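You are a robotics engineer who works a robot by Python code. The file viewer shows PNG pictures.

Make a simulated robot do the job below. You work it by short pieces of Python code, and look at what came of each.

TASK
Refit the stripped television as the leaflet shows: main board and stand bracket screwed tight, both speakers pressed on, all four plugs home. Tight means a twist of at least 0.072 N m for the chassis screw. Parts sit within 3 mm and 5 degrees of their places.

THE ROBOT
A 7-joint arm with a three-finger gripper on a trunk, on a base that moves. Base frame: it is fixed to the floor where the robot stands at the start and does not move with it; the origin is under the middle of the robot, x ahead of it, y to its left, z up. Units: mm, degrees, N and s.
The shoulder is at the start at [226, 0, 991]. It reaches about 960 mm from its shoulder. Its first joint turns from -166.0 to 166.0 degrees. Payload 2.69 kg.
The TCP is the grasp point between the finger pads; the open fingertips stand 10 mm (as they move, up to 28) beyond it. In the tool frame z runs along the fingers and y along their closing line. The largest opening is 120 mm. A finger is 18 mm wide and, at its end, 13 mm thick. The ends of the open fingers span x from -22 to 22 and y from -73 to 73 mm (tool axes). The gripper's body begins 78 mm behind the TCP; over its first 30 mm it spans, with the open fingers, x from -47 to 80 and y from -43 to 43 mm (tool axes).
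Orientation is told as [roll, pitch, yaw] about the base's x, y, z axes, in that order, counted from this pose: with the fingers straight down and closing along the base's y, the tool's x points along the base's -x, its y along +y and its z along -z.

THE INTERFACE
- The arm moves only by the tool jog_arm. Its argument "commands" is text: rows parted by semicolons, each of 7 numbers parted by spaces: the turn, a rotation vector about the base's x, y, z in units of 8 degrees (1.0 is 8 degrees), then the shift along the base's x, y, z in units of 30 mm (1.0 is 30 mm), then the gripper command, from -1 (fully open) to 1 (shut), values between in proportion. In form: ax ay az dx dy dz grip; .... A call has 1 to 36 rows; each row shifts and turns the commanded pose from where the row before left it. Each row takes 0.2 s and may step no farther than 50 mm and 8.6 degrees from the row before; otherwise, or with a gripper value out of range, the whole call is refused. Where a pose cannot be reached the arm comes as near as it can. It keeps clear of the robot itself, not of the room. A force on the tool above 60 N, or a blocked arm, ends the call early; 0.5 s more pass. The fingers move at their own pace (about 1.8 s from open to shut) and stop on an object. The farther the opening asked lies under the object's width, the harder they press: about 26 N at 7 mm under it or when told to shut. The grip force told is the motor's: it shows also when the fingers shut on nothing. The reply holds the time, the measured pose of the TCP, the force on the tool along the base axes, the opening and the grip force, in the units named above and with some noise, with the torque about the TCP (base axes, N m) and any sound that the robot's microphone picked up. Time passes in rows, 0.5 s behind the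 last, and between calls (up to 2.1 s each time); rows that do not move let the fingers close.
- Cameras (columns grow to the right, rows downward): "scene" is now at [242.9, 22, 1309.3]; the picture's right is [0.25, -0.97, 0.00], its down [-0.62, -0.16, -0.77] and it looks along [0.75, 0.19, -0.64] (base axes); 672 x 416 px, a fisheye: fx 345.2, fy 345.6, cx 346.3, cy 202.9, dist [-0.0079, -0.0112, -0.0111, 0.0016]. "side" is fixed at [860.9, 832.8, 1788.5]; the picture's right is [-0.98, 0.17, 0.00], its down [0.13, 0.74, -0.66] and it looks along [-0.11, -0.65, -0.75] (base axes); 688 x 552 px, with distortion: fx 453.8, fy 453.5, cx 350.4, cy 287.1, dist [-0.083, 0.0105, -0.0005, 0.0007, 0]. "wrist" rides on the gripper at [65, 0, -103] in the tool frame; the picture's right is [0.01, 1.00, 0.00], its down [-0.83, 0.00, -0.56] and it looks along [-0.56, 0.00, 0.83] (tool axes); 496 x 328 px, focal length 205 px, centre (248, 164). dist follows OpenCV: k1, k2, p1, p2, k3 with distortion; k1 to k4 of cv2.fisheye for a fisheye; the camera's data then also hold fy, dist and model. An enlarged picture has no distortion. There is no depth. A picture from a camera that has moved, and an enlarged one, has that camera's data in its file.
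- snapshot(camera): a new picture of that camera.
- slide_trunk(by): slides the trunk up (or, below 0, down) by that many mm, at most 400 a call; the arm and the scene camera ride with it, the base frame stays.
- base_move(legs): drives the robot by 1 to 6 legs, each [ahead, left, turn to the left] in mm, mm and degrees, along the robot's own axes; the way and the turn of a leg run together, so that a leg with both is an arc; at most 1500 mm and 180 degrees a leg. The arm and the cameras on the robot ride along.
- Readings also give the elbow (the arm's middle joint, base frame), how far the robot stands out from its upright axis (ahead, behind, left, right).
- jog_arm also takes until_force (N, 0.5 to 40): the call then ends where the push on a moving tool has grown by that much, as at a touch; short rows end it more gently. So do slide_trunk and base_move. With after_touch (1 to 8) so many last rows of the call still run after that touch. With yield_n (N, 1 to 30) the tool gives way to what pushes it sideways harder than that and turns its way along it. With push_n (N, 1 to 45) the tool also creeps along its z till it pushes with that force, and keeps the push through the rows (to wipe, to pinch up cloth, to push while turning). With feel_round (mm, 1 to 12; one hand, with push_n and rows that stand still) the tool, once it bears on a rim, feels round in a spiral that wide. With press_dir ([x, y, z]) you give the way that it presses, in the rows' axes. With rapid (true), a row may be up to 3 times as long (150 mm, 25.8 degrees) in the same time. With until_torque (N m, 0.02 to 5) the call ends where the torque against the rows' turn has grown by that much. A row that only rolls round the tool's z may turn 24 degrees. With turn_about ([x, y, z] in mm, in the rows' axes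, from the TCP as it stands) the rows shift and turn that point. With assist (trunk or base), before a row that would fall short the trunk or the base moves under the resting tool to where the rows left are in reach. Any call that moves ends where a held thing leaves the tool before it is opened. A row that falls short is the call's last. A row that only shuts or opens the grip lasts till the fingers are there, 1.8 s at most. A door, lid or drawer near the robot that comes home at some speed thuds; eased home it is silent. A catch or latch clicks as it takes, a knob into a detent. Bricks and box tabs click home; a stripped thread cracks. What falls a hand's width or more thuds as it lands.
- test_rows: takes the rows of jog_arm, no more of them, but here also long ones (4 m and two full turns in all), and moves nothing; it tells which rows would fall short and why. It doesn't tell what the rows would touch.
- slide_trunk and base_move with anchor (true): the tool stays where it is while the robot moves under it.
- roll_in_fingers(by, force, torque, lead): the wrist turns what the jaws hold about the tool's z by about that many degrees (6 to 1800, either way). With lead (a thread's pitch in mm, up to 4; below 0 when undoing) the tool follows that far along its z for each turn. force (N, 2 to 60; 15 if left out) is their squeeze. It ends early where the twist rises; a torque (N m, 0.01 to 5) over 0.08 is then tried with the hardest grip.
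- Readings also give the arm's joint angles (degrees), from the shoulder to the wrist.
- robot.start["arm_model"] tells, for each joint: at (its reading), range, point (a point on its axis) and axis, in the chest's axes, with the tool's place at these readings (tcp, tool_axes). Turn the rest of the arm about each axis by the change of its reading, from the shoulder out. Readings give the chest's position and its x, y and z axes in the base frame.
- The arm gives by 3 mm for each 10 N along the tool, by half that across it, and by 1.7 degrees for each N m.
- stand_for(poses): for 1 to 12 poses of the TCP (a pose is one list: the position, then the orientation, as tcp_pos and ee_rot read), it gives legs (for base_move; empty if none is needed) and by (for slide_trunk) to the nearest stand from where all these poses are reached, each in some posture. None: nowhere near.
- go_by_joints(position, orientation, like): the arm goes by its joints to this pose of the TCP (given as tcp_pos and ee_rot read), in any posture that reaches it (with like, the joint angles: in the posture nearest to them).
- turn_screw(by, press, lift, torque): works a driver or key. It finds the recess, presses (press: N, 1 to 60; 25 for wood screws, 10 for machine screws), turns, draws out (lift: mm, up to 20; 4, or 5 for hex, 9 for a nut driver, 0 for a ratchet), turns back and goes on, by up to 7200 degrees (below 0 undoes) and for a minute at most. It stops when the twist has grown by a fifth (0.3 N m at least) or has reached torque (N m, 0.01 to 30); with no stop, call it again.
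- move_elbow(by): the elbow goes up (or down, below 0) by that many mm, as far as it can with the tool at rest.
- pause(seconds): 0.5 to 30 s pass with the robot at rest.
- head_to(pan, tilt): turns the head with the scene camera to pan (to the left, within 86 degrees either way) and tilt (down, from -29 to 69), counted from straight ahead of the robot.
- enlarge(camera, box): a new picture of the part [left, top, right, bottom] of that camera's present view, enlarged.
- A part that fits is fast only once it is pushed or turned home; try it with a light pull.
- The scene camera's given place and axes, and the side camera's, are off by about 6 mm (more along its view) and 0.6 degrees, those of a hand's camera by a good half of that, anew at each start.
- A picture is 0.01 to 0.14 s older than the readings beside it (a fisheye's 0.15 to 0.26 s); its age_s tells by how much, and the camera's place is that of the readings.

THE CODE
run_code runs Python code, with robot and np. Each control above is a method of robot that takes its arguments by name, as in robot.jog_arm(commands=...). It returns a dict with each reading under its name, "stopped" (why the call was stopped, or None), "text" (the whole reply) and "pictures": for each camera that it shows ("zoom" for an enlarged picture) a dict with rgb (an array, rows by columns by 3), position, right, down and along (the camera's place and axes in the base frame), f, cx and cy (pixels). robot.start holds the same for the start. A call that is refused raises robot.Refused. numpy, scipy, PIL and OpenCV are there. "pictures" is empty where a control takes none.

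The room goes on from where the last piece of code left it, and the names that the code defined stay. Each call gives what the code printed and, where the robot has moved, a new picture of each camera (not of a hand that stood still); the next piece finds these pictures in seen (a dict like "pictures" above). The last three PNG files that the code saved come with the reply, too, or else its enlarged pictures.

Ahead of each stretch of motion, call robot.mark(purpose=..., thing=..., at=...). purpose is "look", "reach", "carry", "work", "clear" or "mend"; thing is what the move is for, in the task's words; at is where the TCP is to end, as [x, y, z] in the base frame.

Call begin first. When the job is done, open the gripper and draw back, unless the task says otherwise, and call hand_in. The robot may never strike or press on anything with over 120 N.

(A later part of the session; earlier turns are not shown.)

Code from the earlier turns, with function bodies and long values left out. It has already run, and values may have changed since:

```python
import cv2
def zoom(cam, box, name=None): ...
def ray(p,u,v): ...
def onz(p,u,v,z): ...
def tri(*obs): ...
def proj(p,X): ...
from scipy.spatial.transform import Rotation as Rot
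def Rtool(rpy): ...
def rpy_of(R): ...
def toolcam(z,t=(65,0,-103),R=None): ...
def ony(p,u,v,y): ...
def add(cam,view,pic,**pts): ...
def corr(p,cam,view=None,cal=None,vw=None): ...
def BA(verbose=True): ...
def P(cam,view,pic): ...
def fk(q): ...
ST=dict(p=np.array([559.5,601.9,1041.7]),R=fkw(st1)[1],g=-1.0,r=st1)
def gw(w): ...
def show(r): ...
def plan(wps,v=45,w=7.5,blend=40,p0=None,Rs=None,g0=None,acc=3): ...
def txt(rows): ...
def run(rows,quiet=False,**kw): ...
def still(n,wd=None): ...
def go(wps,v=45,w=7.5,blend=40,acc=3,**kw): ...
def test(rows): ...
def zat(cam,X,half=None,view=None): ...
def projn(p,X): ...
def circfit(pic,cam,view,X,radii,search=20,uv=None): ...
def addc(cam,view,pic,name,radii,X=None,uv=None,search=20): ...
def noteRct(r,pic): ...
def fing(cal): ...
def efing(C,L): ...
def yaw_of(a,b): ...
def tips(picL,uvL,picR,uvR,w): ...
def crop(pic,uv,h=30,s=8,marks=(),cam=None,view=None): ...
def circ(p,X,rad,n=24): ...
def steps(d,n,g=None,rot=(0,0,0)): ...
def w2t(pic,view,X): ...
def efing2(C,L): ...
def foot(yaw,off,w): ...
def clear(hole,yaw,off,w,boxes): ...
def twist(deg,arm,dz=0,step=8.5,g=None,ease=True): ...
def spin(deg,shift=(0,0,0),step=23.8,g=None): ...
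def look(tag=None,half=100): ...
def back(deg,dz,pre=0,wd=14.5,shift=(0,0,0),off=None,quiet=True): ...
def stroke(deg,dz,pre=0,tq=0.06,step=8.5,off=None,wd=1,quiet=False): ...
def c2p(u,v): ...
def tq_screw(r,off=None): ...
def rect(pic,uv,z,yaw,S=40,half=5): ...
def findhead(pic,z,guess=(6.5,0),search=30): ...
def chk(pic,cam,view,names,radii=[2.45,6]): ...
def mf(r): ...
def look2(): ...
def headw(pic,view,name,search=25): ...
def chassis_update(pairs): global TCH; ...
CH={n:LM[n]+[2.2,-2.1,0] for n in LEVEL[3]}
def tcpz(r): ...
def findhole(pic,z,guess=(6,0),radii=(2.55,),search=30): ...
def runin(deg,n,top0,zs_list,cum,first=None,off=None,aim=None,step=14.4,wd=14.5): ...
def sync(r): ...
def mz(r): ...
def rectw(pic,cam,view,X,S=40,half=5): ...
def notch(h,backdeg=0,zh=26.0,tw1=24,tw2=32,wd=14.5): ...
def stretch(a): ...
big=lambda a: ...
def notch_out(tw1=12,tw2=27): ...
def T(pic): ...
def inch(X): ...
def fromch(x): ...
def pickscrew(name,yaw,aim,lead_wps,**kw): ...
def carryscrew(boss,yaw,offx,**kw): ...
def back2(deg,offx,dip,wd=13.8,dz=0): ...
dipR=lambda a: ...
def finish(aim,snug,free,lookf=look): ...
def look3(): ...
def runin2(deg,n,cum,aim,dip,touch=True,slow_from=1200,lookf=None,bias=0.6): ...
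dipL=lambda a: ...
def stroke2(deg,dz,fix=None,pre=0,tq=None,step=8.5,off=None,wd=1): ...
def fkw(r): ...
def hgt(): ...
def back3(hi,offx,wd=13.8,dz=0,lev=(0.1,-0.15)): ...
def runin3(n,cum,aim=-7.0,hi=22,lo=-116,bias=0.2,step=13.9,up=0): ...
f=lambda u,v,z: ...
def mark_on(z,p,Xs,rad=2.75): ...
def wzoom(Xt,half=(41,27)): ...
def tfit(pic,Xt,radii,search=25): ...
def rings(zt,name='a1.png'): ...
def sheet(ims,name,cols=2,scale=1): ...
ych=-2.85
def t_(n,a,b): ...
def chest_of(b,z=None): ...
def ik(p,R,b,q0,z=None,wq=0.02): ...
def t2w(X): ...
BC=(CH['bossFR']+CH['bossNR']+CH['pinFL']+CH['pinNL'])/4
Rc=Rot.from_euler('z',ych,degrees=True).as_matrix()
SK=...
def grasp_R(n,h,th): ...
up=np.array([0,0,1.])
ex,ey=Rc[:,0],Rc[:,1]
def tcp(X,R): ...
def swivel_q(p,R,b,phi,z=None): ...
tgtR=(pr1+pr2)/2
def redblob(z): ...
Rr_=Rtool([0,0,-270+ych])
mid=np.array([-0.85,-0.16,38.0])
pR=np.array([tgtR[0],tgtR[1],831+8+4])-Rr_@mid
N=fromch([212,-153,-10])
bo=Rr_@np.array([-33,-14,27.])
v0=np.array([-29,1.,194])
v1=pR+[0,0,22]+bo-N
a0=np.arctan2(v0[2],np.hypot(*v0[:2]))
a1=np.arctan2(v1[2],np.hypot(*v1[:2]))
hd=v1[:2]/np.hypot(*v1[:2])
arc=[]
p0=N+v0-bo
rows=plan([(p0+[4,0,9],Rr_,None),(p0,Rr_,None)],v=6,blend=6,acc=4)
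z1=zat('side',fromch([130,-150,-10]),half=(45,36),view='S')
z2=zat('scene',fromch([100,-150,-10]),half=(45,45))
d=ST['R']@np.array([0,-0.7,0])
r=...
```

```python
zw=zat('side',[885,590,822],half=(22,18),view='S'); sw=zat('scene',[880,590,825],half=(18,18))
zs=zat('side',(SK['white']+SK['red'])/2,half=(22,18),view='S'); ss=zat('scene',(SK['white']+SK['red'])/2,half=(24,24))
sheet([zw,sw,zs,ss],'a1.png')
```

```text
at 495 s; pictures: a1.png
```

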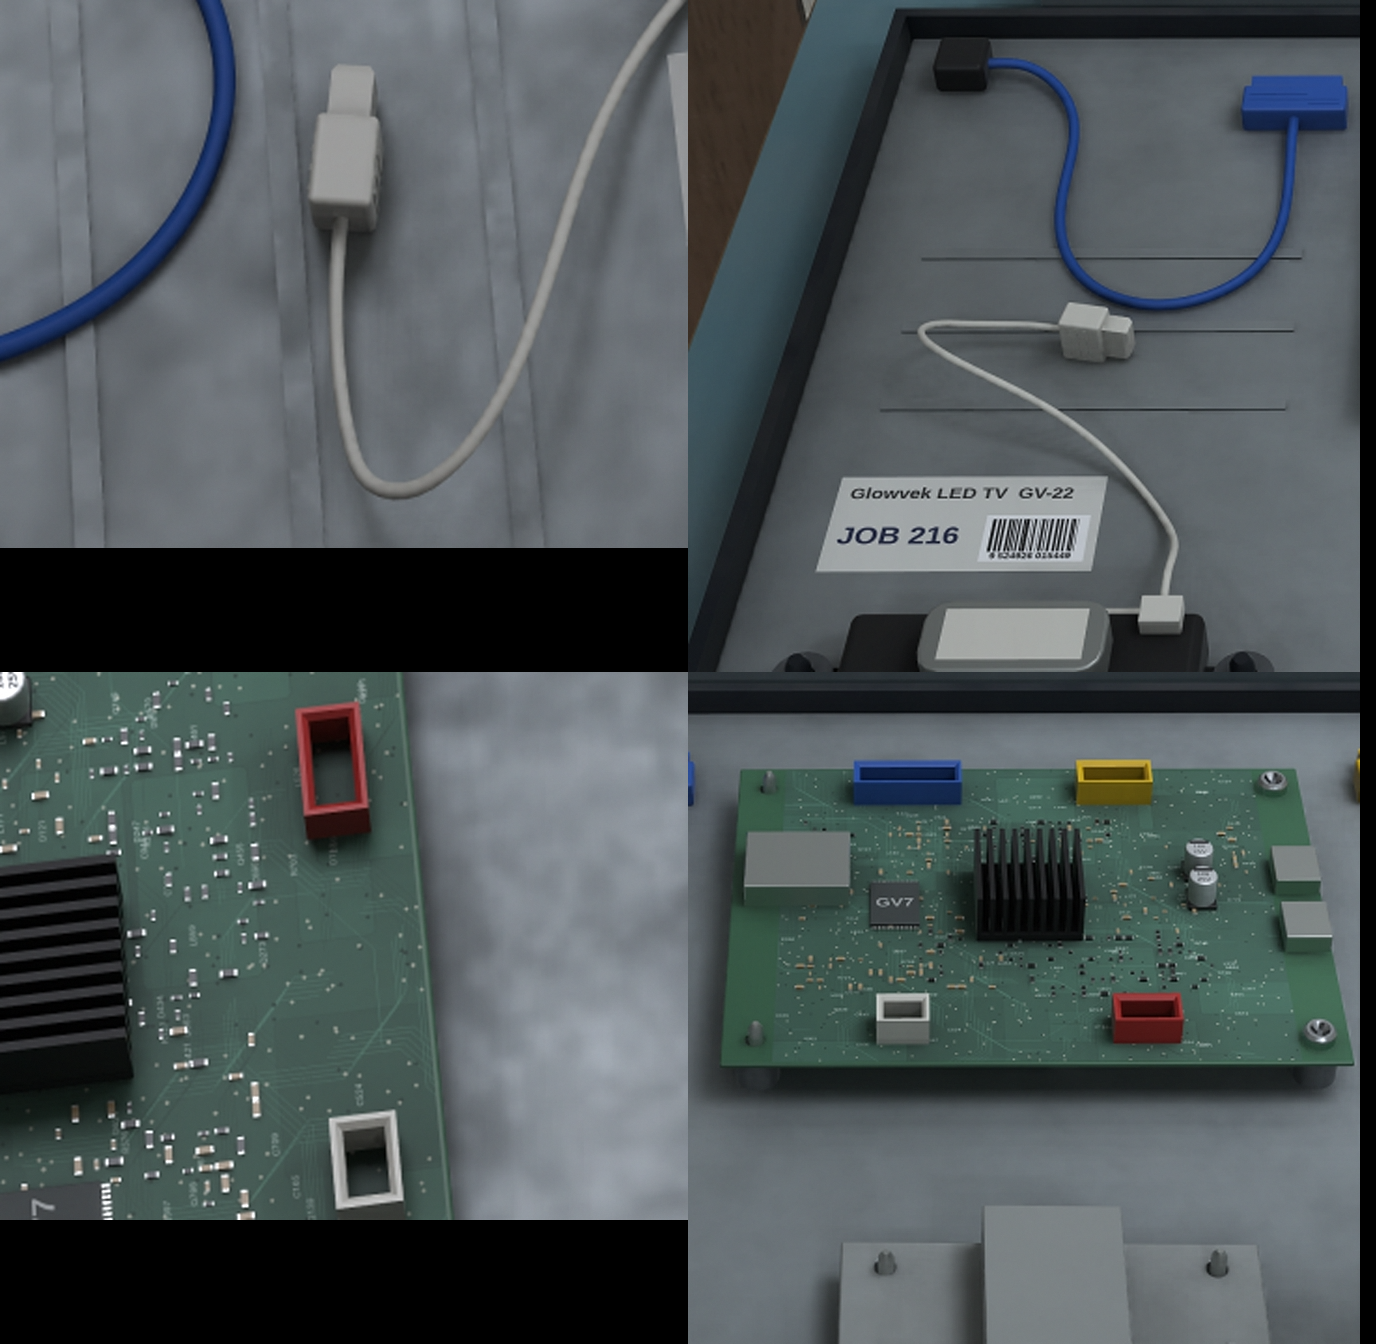

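```python
pz=P('side','S',zs); ps=P('scene',None,ss)
inb=lambda X:(np.array(X)-[BC[0],BC[1],0])@Rc
print('red foot',inb(onz(pz,308,840-672,826.7)),inb(onz(pz,370,833-672,826.7)))
for z in(835.7,836.7,837.7): print(z,[inb(onz(pz,u,v-672,z))[:2] for u,v in((304.5,810),(368,803),(358,702.5),(296,709))])
print('white',[inb(onz(pz,u,v-672,836.7))[:2] for u,v in((338,1208),(404,1200),(395,1111),(330,1118.5))])
print('scene red foot',inb(onz(ps,1115-688,1043-672,826.7)),inb(onz(ps,1181-688,1043-672,826.7)))
for z in(835.7,836.7,837.7): print(z,[inb(onz(ps,u-688,v-672,z))[:2] for u,v in((1115,1017),(1183,1017),(1180,994),(1113,994))])
print('scene white',[inb(onz(ps,u-688,v-672,836.7))[:2] for u,v in((876,1017),(928.5,1017),(929,994),(877.5,994))])
print('board edge',inb(onz(pz,429,950-672,826.7)), 'screw NR',inb(onz(ps,1320-688,1029-672,830.5)),inb(CH['bossNR']))
pz=P('side','S',zw); ps=P('scene',None,sw)
print('bend',tri((pz,395,492),(ps,921-688,333)))
print('plug rear top near',tri((pz,374,203),(ps,1060-688,321)),'front top near',tri((pz,379,116),(ps,1102-688,326)),'nose',tri((pz,374,66),(ps,1128-688,330)),'cable',tri((pz,340,219),(ps,1061-688,327)))
print([onz(pz,u,v,829) for u,v in((315,112),(380,114),(376,206),(308,203))])
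```

```text
red foot [-45.08 -21.21 826.7 ] [-55.06 -21.15 826.7 ]
835.7 [array([-45.09, -22.17]), array([-55.25, -22.08]), array([-55.05, -39.44]), array([-45.03, -39.56])]
836.7 [array([-45.11, -21.7 ]), array([-55.26, -21.62]), array([-55.06, -38.95]), array([-45.05, -39.08])]
837.7 [array([-45.13, -21.23]), array([-55.27, -21.15]), array([-55.07, -38.47]), array([-45.07, -38.59])]
white [array([-45.34,  43.19]), array([-55.45,  43.21]), array([-55.27,  29.13]), array([-45.22,  29.06])]
scene red foot [-53.44 -21.55 826.7 ] [-53.5  -39.43 826.7 ]
835.7 [array([-52.49, -21.11]), array([-52.55, -39.39]), array([-43.8 , -39.38]), array([-43.74, -21.18])]
836.7 [array([-53.48, -20.98]), array([-53.54, -39.23]), array([-44.81, -39.22]), array([-44.75, -21.05])]
837.7 [array([-54.47, -20.85]), array([-54.53, -39.07]), array([-45.82, -39.05]), array([-45.76, -20.93])]
scene white [array([-53.26,  43.13]), array([-53.31,  29.05]), array([-44.58,  28.8 ]), array([-44.53,  42.74])]
board edge [-62.75  -0.43 826.7 ] screw NR [-52.07 -76.9  830.5 ] [-52.92 -76.08 825.12]
bend (array([882.75, 618.91, 826.31]), [0.66, 0.66])
plug rear top near (array([881.35, 581.71, 829.42]), [0.7, 0.7]) front top near (array([879.22, 570.28, 828.91]), [0.85, 0.85]) nose (array([879.01, 563.25, 827.28]), [0.72, 0.72]) cable (array([886.09, 581.99, 822.94]), [0.09, 0.09])
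[array([887.72, 569.01, 829.  ]), array([878.69, 570.87, 829.  ]), array([880.83, 582.7 , 829.  ]), array([890.17, 580.65, 829.  ])]
at 495 s; pictures: none, as the robot has not moved
```

```python
SK={k:BC*[1,1,0]+Rc@np.array([x,y,0])+[0,0,836.8] for k,(x,y) in dict(yellow=(50,-28),blue=(49.7,35),red=(-50.1,-30.2),white=(-50.3,36.1)).items()}
ZT=28.2
def hdg(a): return np.array([np.cos(np.radians(a)),np.sin(np.radians(a)),0])
nW=hdg(-101.7); rearW=np.array([885.5,581.7,815.]); thW=47
RgW=grasp_R(nW,up,thW); gW=rearW+nW*2+up*13*np.sin(np.radians(thW))-RgW@np.array([9,0,ZT]); print(gW,rpy_of(RgW))
preW=gW-RgW[:,2]*8+up*9
p1=ST['p']+[0,-0.5,-1.4]
wps=[(p1+[0,0,50],None,34),([800,430,935],[0,0,172],16),(preW+[-5,0,45],RgW,16),(preW,RgW,16)]
rows=steps([0,-0.5,-1.4],1,g=34)+still(1,34)+plan(wps,v=35,w=8.4,p0=p1,g0=gw(34),blend=60); print(len(rows))
def testw(wps,p0=None,R0_=None,**kw):
    """reach test with few, long rows"""
    pp=ST['p'] if p0 is None else p0; RR=ST['R'] if R0_ is None else R0_; rows=[]
    for p,o,_ in wps:
        R=RR if o is None else (np.array(o) if np.shape(o)==(3,3) else Rtool(o)); p=np.array(p,float)
        rows+= [np.r_[np.degrees(Rot.from_matrix(R@RR.T).as_rotvec())/16,(p-pp)/60,0.5]]*2; pp,RR=p,R
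    test(rows)
RiW=grasp_R(-up,-ey,thW+3); iW=SK['white']+up*10-ey*2.5-RiW@np.array([9,0,ZT])
testw(wps+[(gW,RgW,16),(gW+[0,0,40],RgW,0),(iW+[0,0,30],RiW,0),(iW,RiW,0)])
```

```text
[888.03 593.93 850.32] [   0.   -47.  -101.7]
29
16 every row is in reach
at 495 s; pictures: scene, wrist, side
```

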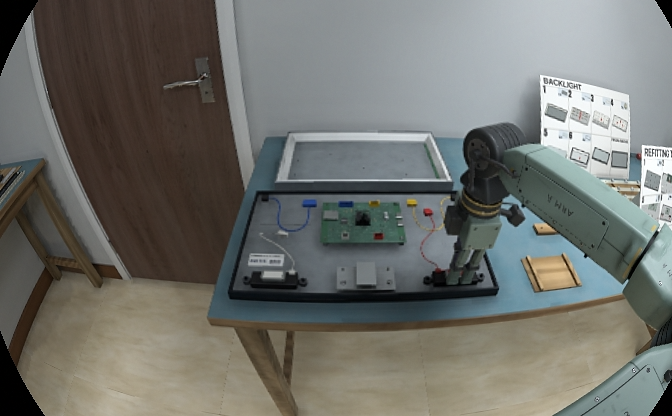

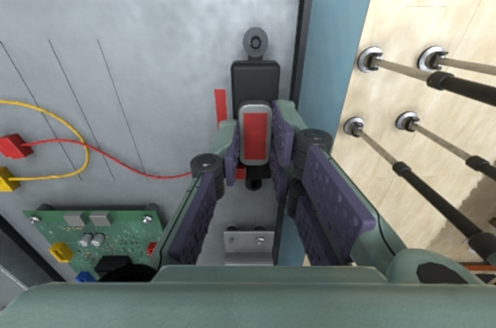

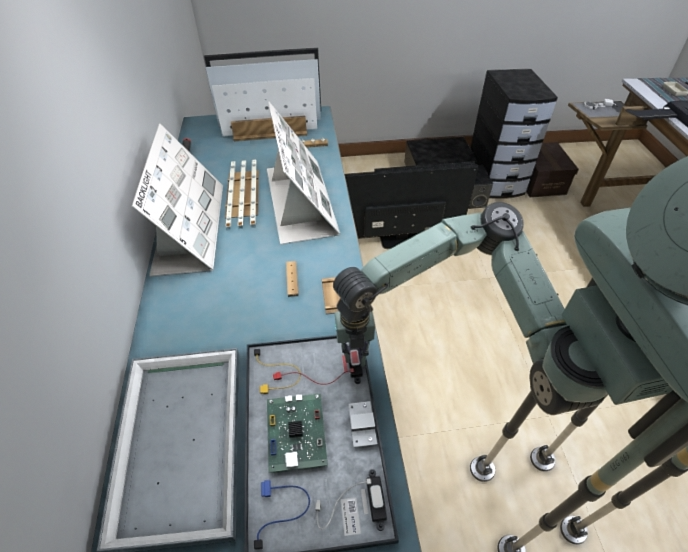

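```python
robot.mark(purpose='clear',thing='red speaker',at=[float(x) for x in p1+[0,0,50]])
r=run(rows[:2],quiet=True)
robot.mark(purpose='reach',thing='white plug',at=[float(x) for x in gW])
r=run(rows[2:])
def trio(X,name='a1.png',hs=(14,11),hc=(12,12),wx=(9,0,32),wh=(50,33)):
    a=zat('side',X,half=hs,view='S'); b=zat('scene',X,half=hc); c=wzoom(wx,half=wh); sheet([a,b,cv2.resize(c['rgb'],None,fx=1.35,fy=1.35)],name,cols=2); return a,b,c
za,sa,wa=trio(rearW+[0,3,20])
```

```text
t 501.4 tcp [888.7, 600.8, 863.3] [-0.7, -47.0, -101.2] fk [888.68 600.84 863.39] [  -0.73  -46.96 -101.19] cmd [889.22 599.66 864.78] [   0.   -47.  -101.7] 
  F [0.8, 0.4, -0.4] T [-0.03, -0.02, 0.03] w 15.6 gf 0.0 q [1.7, 114.0, -123.8, 69.9, -72.1, 113.7, -24.6] elbow [702.2, 501.9, 1128.1] stop: None
  >> joints allow a turn about the tool's z of: [200.0, -140.0]
at 501 s; pictures: scene, wrist, side, a1.png
```

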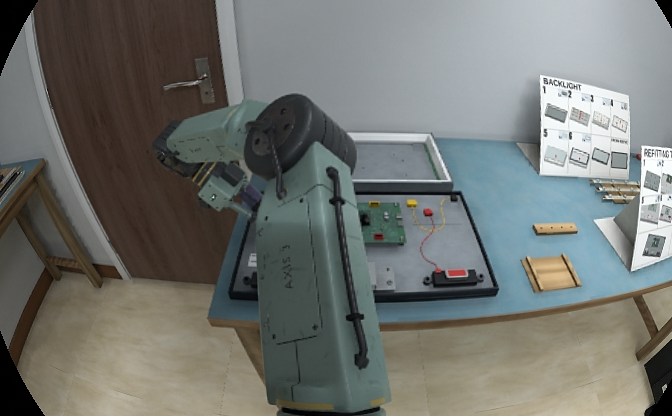

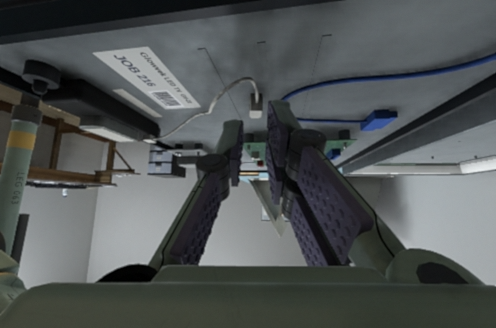

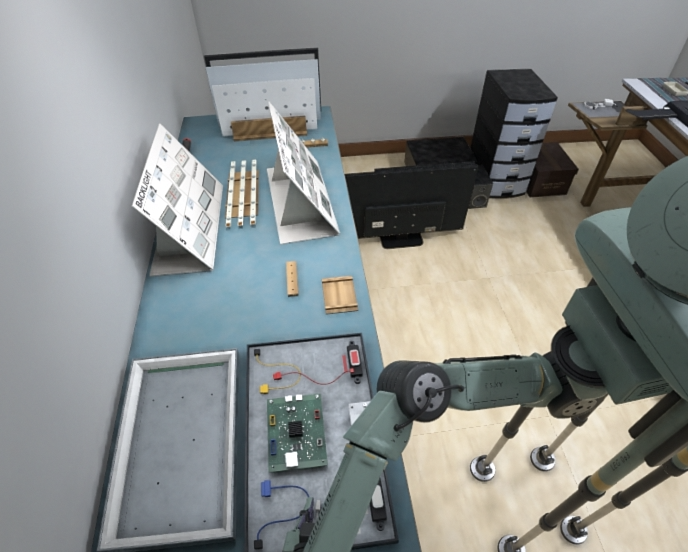

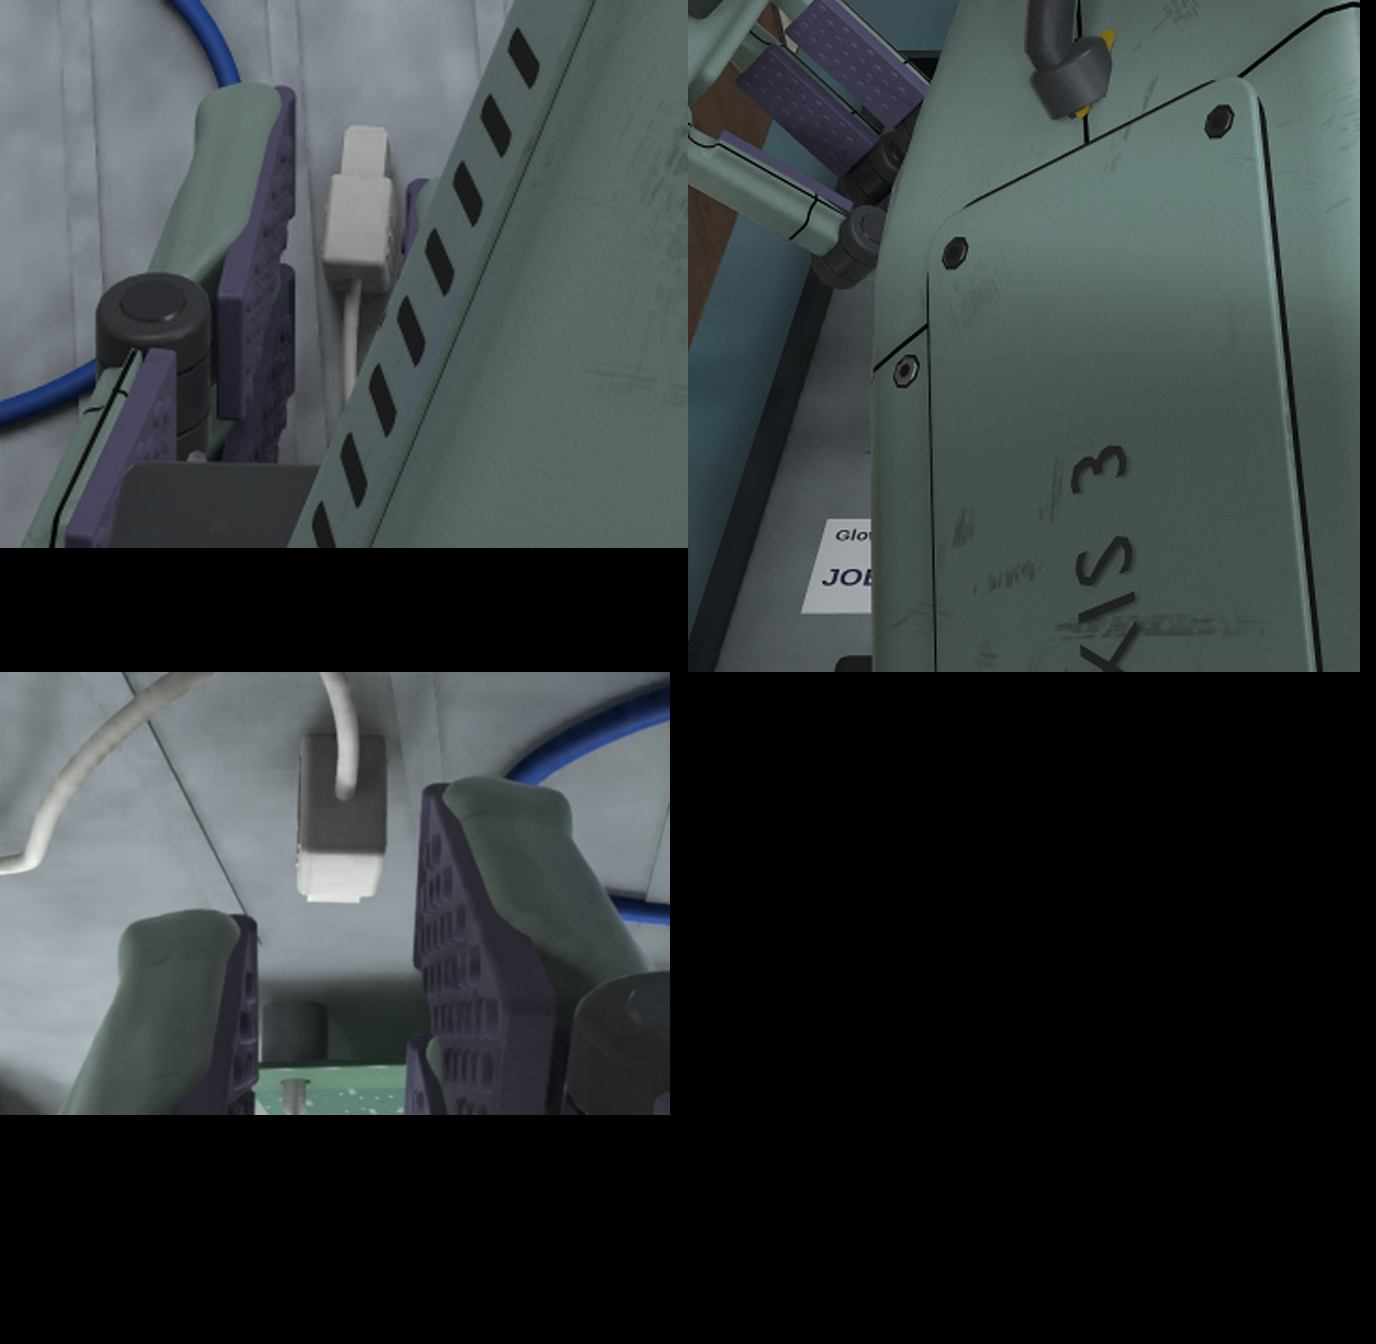

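```python
def rectl(c): return [(c[i],c[(i+1)%4]) for i in range(4)]
def padlines(w,zt=None):
    zt=zt or ZT; L=[]
    for y,x0,x1 in((-w/2,-9,9),(w/2,4,22),(w/2,-22,-4)): L+=rectl(np.array([[x0,y,zt],[x1,y,zt],[x1,y,zt-30],[x0,y,zt-30]]))
    return np.array(L)
def boxl(o,a,b,c,la,lb,lc):
    f=lambda s:np.array([o+a*s+b*i*lb/2+c*j*lc/2 for i,j in((1,1),(1,-1),(-1,-1),(-1,1))]); A,B=f(la[0]),f(la[1])
    return rectl(A)+rectl(B)+list(zip(A,B))
def pluglines(o,n,wd,W,TH=9.6):
    t=np.cross(n,wd); return np.array(boxl(o,n,wd,t,(0,12),W,TH)+boxl(o,n,wd,t,(12,19),W-3.6,6))
def socklines(k):
    W=dict(white=14.1,red=17.8,yellow=22,blue=32)[k]; return np.array(boxl(SK[k],-up,ey,ex,(0,10),W,10.1))
def draw(pic,p,sets,s=1.0,box=None):
    a=pic['rgb']; x0,y0=(0,0) if box is None else box[:2]
    if box is not None: a=a[box[1]:box[3],box[0]:box[2]]
    a=cv2.resize(a,None,fx=s,fy=s,interpolation=cv2.INTER_CUBIC); o=a.copy()
    for L,col in sets:
        for l in L:
            q=(projn(p,l)-[x0,y0])*s-0.5; cv2.line(o,tuple((q[0]*16).round().astype(int).tolist()),tuple((q[1]*16).round().astype(int).tolist()),col,1,cv2.LINE_AA,4)
    return cv2.addWeighted(a,0.35,o,0.65,0)
def pose():
    r=ST['r']; p,R=fkw(r); return 0.7*p+0.3*np.array(r['tcp_pos']),Rot.from_matrix([R,Rtool(r['ee_rot'])]).mean().as_matrix()
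p,R=pose(); w_=ST['r']['gripper_width']; PLw=pluglines(rearW+up*7,nW,up,14)
sheet([draw(za,P('side','S',za),[(padlines(w_)@R.T+p,(255,255,0)),(PLw,(255,0,255))],2.4,(150,50,480,430)),draw(wa,T(wa),[(padlines(w_),(255,255,0)),((PLw-p)@R,(255,0,255))],2.8,(100,0,420,328))],'a1.png')
```

```text
at 501 s; pictures: a1.png
```

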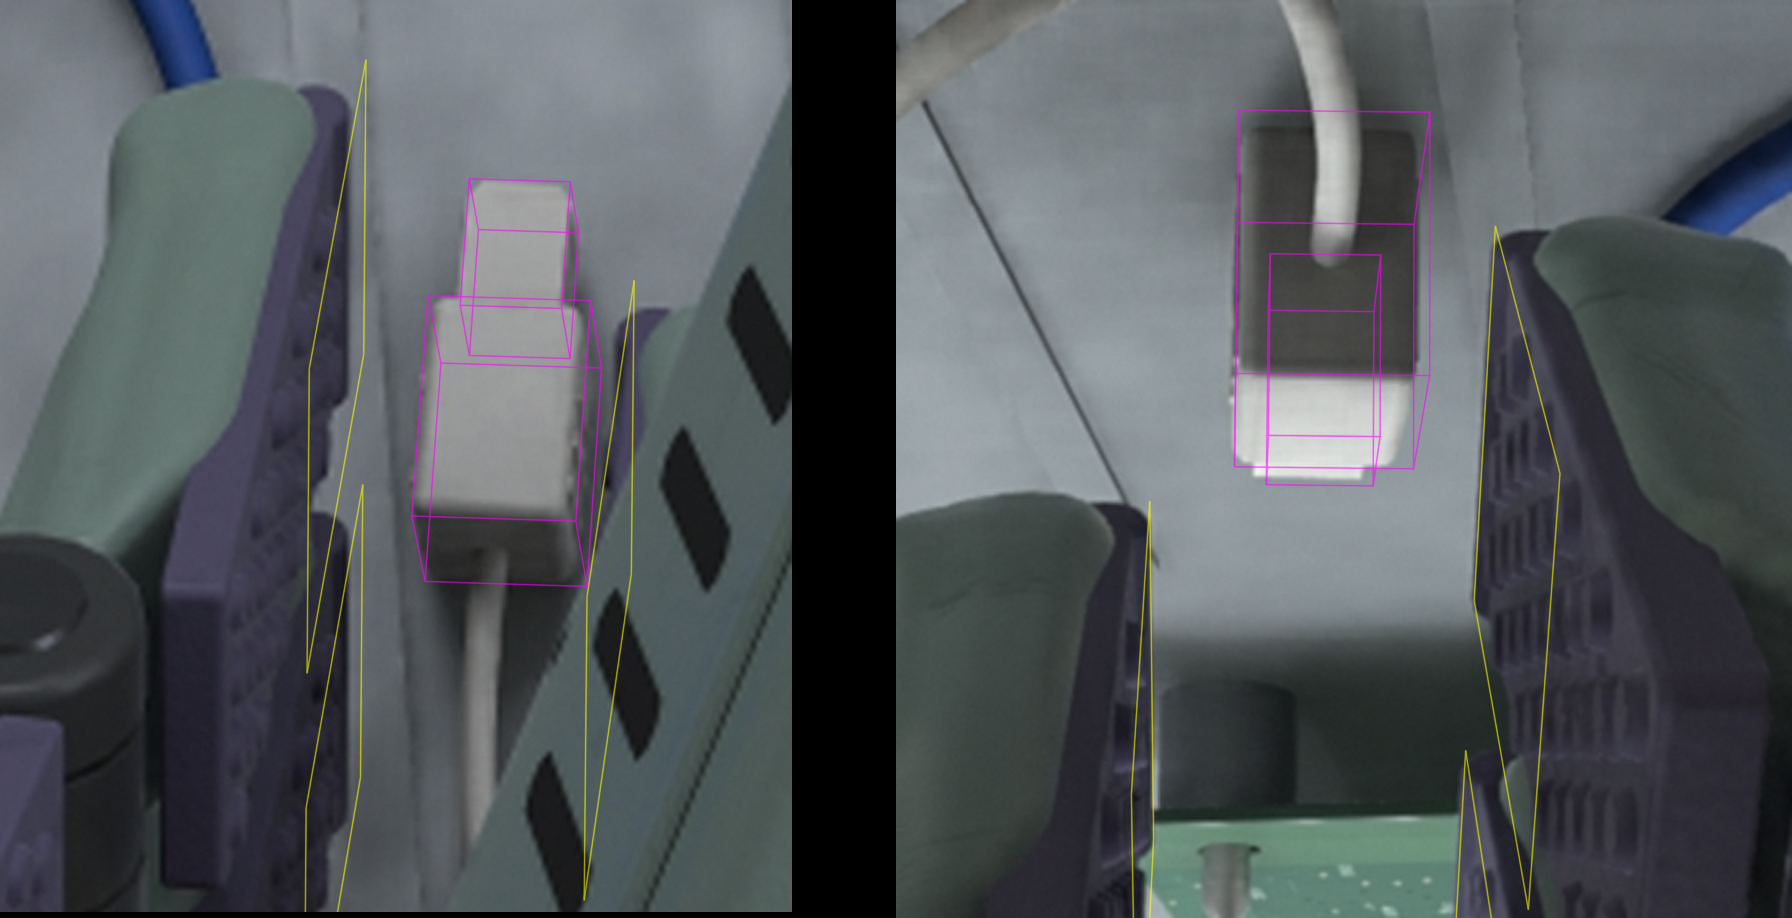

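```python
d=gW-p+nW*0.9+np.array([-0.5,0.1,0])
r=run(plan([(ST['p']+d+up*1.5,None,None)],v=6),quiet=True)
r=run(steps([0,0,-4],8),until_force=1.5)
p,R=pose(); print('rear corner',p+R@[22,8,ZT],'thumb corner s,h',(p+R@[9,0,ZT]-rearW)@nW,(p+R@[9,0,ZT]-rearW)[2])
za,sa,wa=trio(rearW+[0,3,20],'a2.png')
sheet([draw(za,P('side','S',za),[(padlines(w_)@R.T+p,(255,255,0)),(PLw,(255,0,255))],2.4,(150,20,480,400)),draw(wa,T(wa),[(padlines(w_),(255,255,0)),((PLw-p)@R,(255,0,255))],2.8,(100,0,420,328))],'a2.png')
```

```text
t 504.8 tcp [887.3, 592.9, 850.6] [-0.6, -46.8, -101.3] fk [887.3  593.68 851.04] [  -0.58  -46.82 -101.25] cmd [887.88 591.97 849.23] [   0.   -47.  -101.7] 
  F [-0.5, -0.3, 0.2] T [0.01, 0.01, 0.01] w 15.6 gf 0.1 q [2.8, 113.5, -124.0, 71.6, -72.5, 112.3, -23.7] elbow [703.3, 499.3, 1125.7] stop: stopped in row 8: the force on the tool changed by as much as was asked; the commanded pose now lies on the row's line, as far along as the tool got
  >> joints allow a turn about the tool's z of: [200.0, -150.0]
  >> stopped in row 8: the force on the tool changed by as much as was asked; the commanded pose now lies on the row's line, as far along as the tool got
rear corner [893.77 586.48 815.51] thumb corner s,h 2.536009156926409 10.047842171931848
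at 505 s; pictures: scene, wrist, side, a2.png
```

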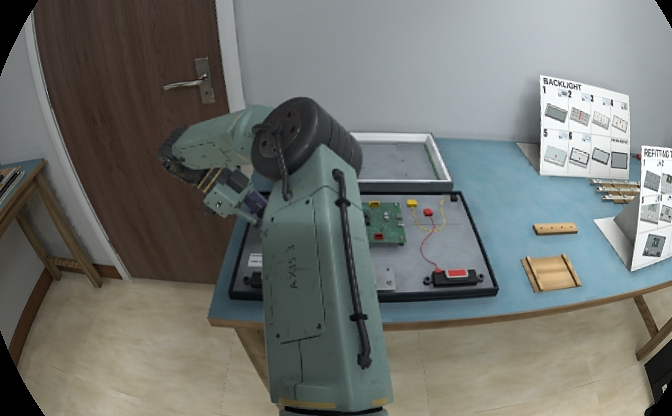

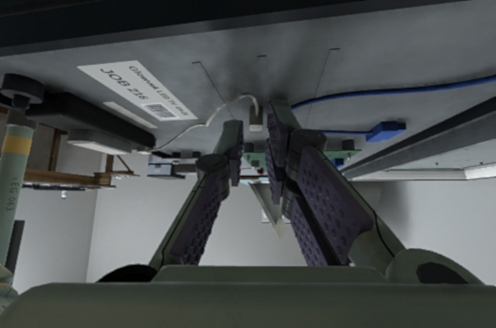

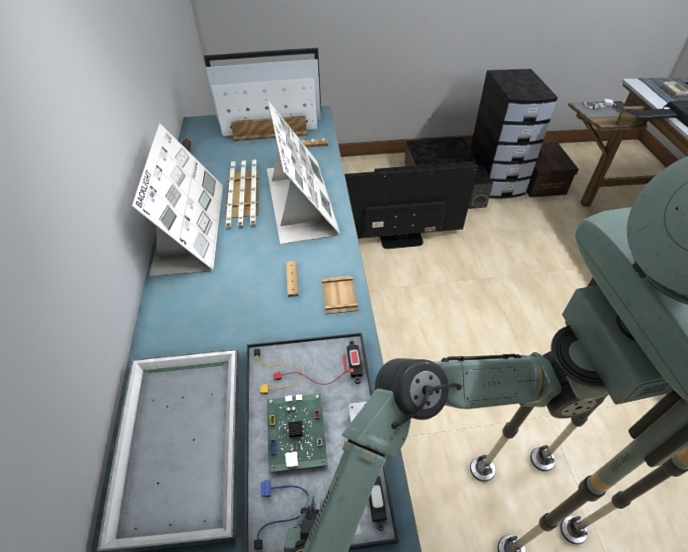

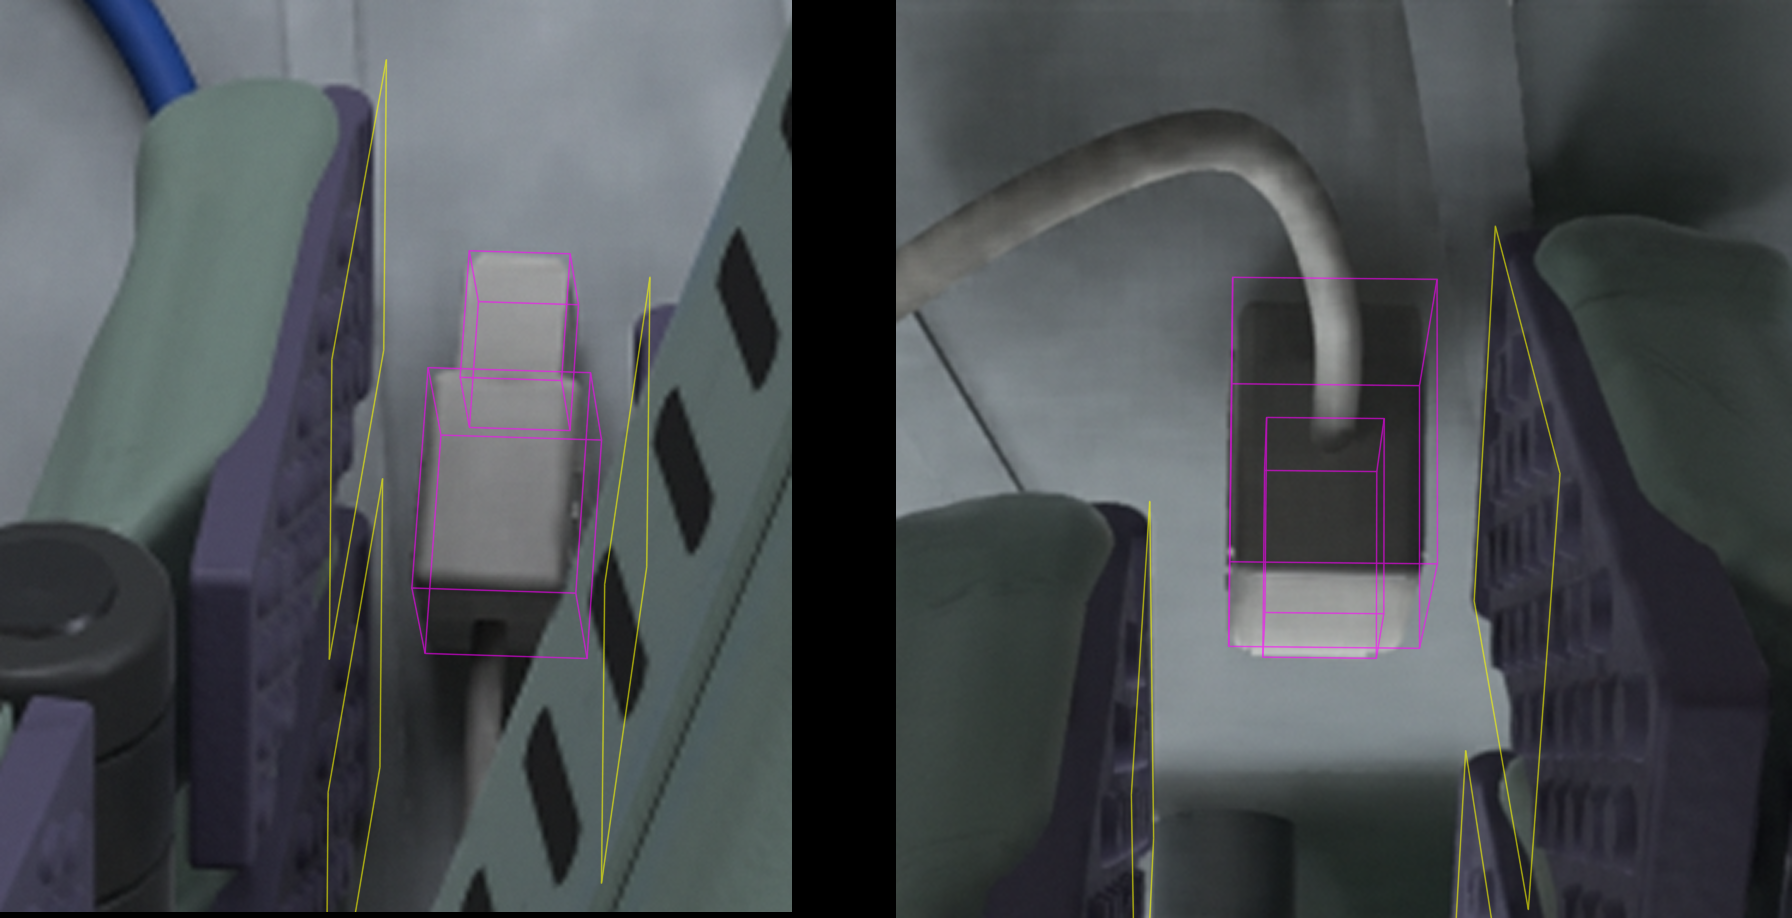

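```python
r=run(steps(nW*0.7+R[:,1]*0.5+[0,0,-0.3],1)+still(1,1))
p,R=pose(); w_=r['gripper_width']; print('rear corner',p+R@[22,8,ZT],'thumb corner s,h',(p+R@[9,0,ZT]-rearW)@nW,(p+R@[9,0,ZT]-rearW)[2])
za,sa,wa=trio(rearW+[0,3,20],'a2.png')
sheet([draw(za,P('side','S',za),[(padlines(w_)@R.T+p,(255,255,0)),(PLw,(255,0,255))],2.4,(150,20,480,400)),draw(wa,T(wa),[(padlines(w_),(255,255,0)),((PLw-p)@R,(255,0,255))],2.8,(100,0,420,328))],'a2.png')
```

```text
t 505.7 tcp [888.2, 592.6, 850.9] [-0.6, -46.8, -101.3] fk [887.49 592.17 850.53] [  -0.61  -46.77 -101.32] cmd [887.65 592.7  850.63] [  -0.59  -46.81 -101.28] 
  F [0.1, 1.0, 0.8] T [0.0, -0.01, 0.01] w 9.2 gf 26.0 q [3.0, 113.5, -124.0, 71.7, -72.5, 112.2, -23.7] elbow [705.6, 496.4, 1125.6] stop: None
  >> joints allow a turn about the tool's z of: [200.0, -150.0]
rear corner [894.17 585.35 815.24] thumb corner s,h 3.563930779537285 9.773465999689165
at 506 s; pictures: scene, wrist, side, a2.png
```

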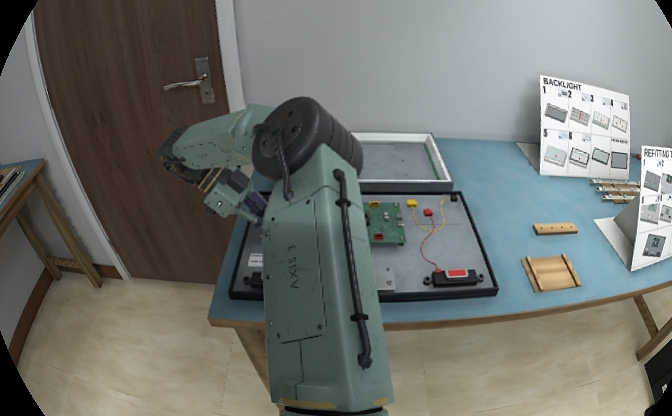

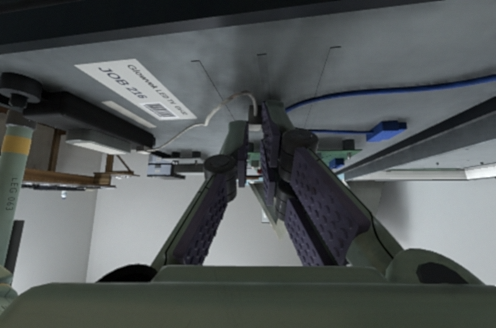

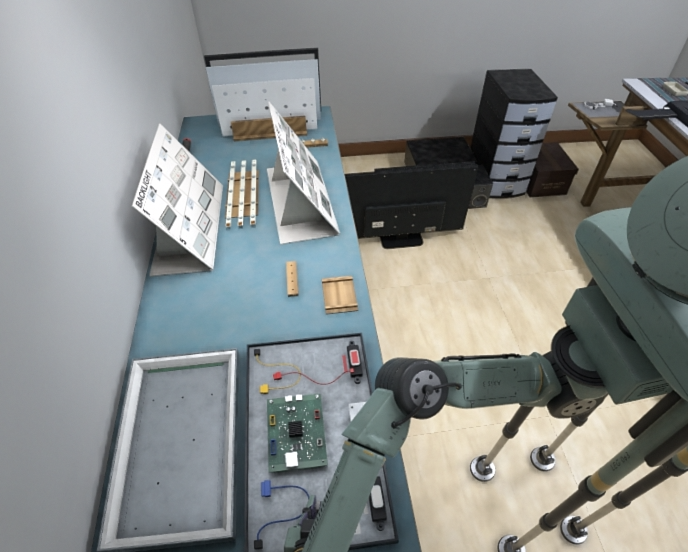

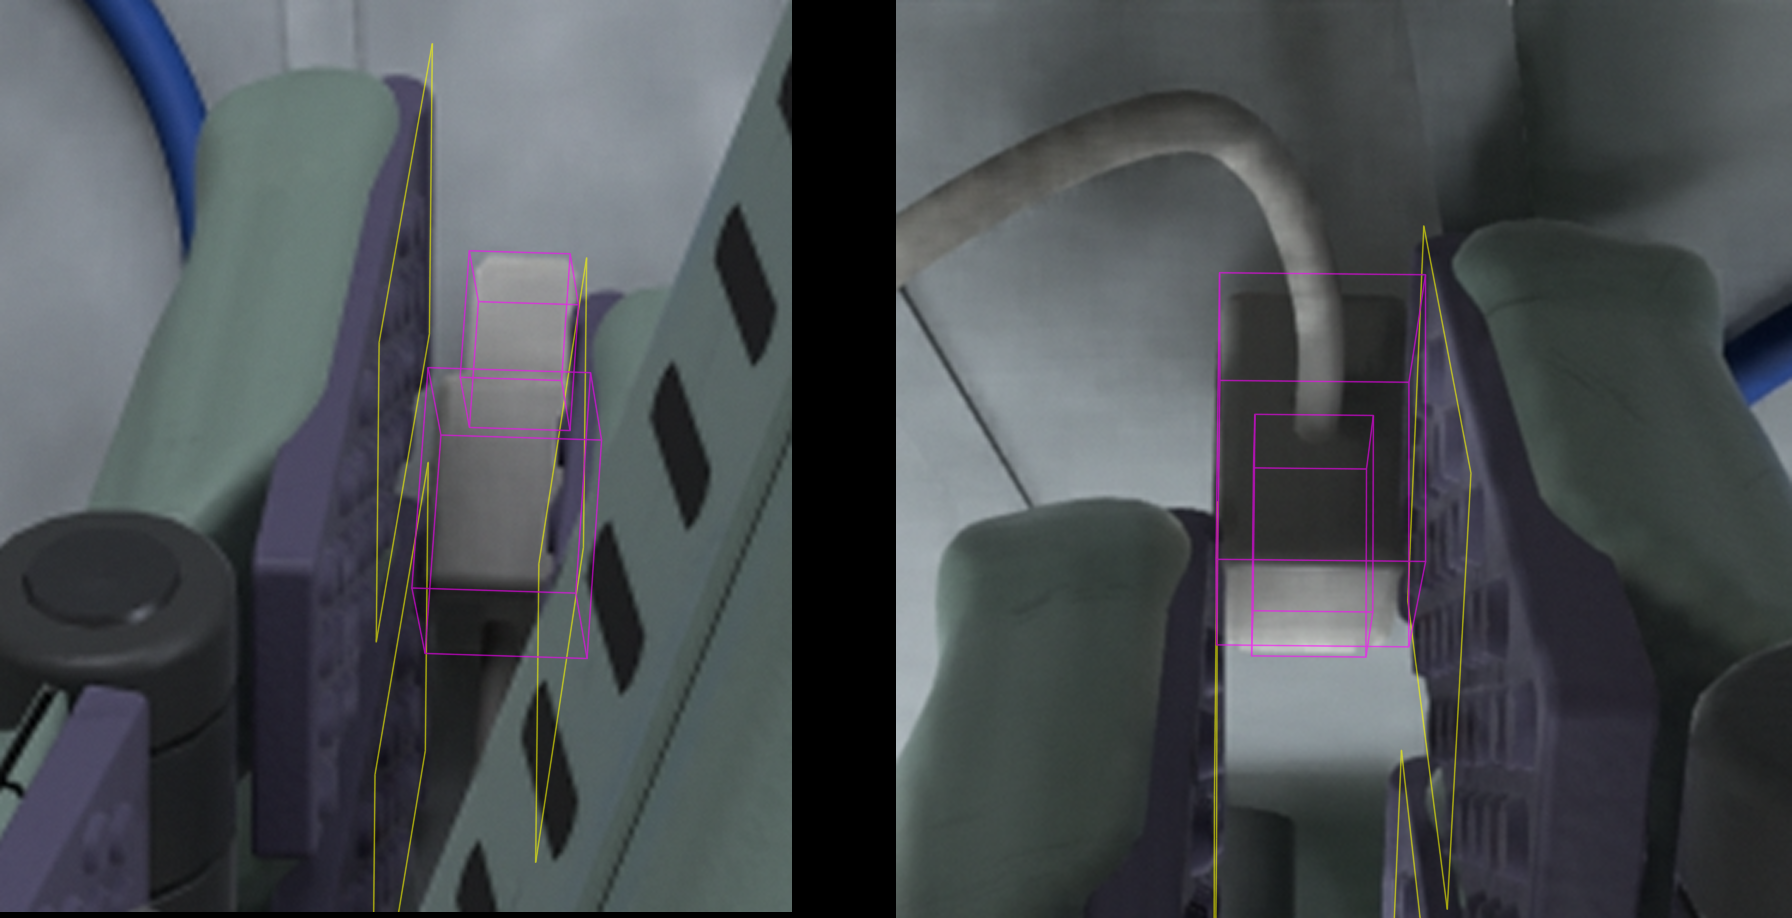

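```python
from scipy.spatial.transform import Slerp
PG=dict(o=R.T@(rearW+up*7.4+nW*0.9-p),n=R.T@nW,h=R.T@up); PG['o'][1]=0; PG['n'][1]=0; PG['h'][1]=0; print(PG)
def planp(ot,wps,v=30,w=7.5,blend=30,acc=3):
    """like plan, but the way is that of the point ot (tool frame)"""
    rows=plan(wps,v,w,blend,p0=ST['p']+ST['R']@ot,acc=acc); RR=ST['R']; out=[]
    for x in rows:
        R2=Rot.from_rotvec(np.radians(x[:3]*8)).as_matrix()@RR; y=x.copy(); y[3:6]-=(R2-RR)@ot/30; out.append(y); RR=R2
    return out
th=np.degrees(np.arctan2(PG['n'][2],-PG['n'][0])); print(th)
RiW=grasp_R(-up,-ey,th+2)
nose_t=PG['o']+PG['n']*19
robot.mark(purpose='carry',thing='white plug',at=[float(x) for x in SK['white']-up*7-RiW@nose_t])
sl=Slerp([0,1],Rot.from_matrix([ST['R'],RiW])); N0=ST['p']+ST['R']@nose_t
rows=planp(nose_t,[(N0+[0,-3,32],sl(0.12).as_matrix(),None),(SK['white']+[0,6,24],RiW,None),(SK['white']+[0,0,5],RiW,None)],v=14,w=7,blend=25); print(len(rows))
r=run(rows)
def overlay(k,W,flat,name='a1.png',hs=(10,8),hc=(9,9),dz=8):
    p,R=pose(); w_=ST['r']['gripper_width']; wd=np.array([0,1.,0]) if flat else PG['h']
    PL=pluglines(PG['o'],PG['n'],wd,W,9.3); SL=socklines(k); X=SK[k]+up*dz
    a=zat('side',X,half=hs,view='S'); b=zat('scene',X,half=hc); c=wzoom((X-p)@R,half=(41,27)); out=[]
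    for z,pp in((a,P('side','S',a)),(b,P('scene',None,b))):
        u,v=projn(pp,X)[0].astype(int); out.append(draw(z,pp,[(PL@R.T+p,(255,0,255)),(SL,(0,255,255))],2.4,(u-130,v-150,u+130,v+150)))
    u,v=projn(T(c),(X-p)@R)[0].astype(int); u=int(np.clip(u,150,346))
    out.append(draw(c,T(c),[(PL,(255,0,255)),((SL-p)@R,(0,255,255))],2.2,(u-150,0,u+150,328))); sheet(out,name,cols=3); return a,b,c
za,sa,wa=overlay('white',13.6,False)
```

```text
{'o': array([12.55,  0.  , 27.88]), 'n': array([-0.68,  0.  ,  0.73]), 'h': array([-0.73,  0.  , -0.68])}
46.78615360343015
17
t 509.5 tcp [862.2, 419.7, 873.4] [-0.2, 41.1, -92.8] fk [862.25 418.37 873.54] [ -0.2   41.15 -92.88] cmd [861.31 419.07 873.49] [  0.    41.21 -92.85] 
  F [-0.1, 0.4, -0.1] T [0.04, 0.0, -0.06] w 9.2 gf 26.1 q [70.2, 84.8, -76.4, 94.5, -57.8, 84.3, -61.0] elbow [521.1, 156.9, 969.3] stop: None
  >> joints allow a turn about the tool's z of: [260.0, -120.0]
at 510 s; pictures: scene, wrist, side, a1.png
```

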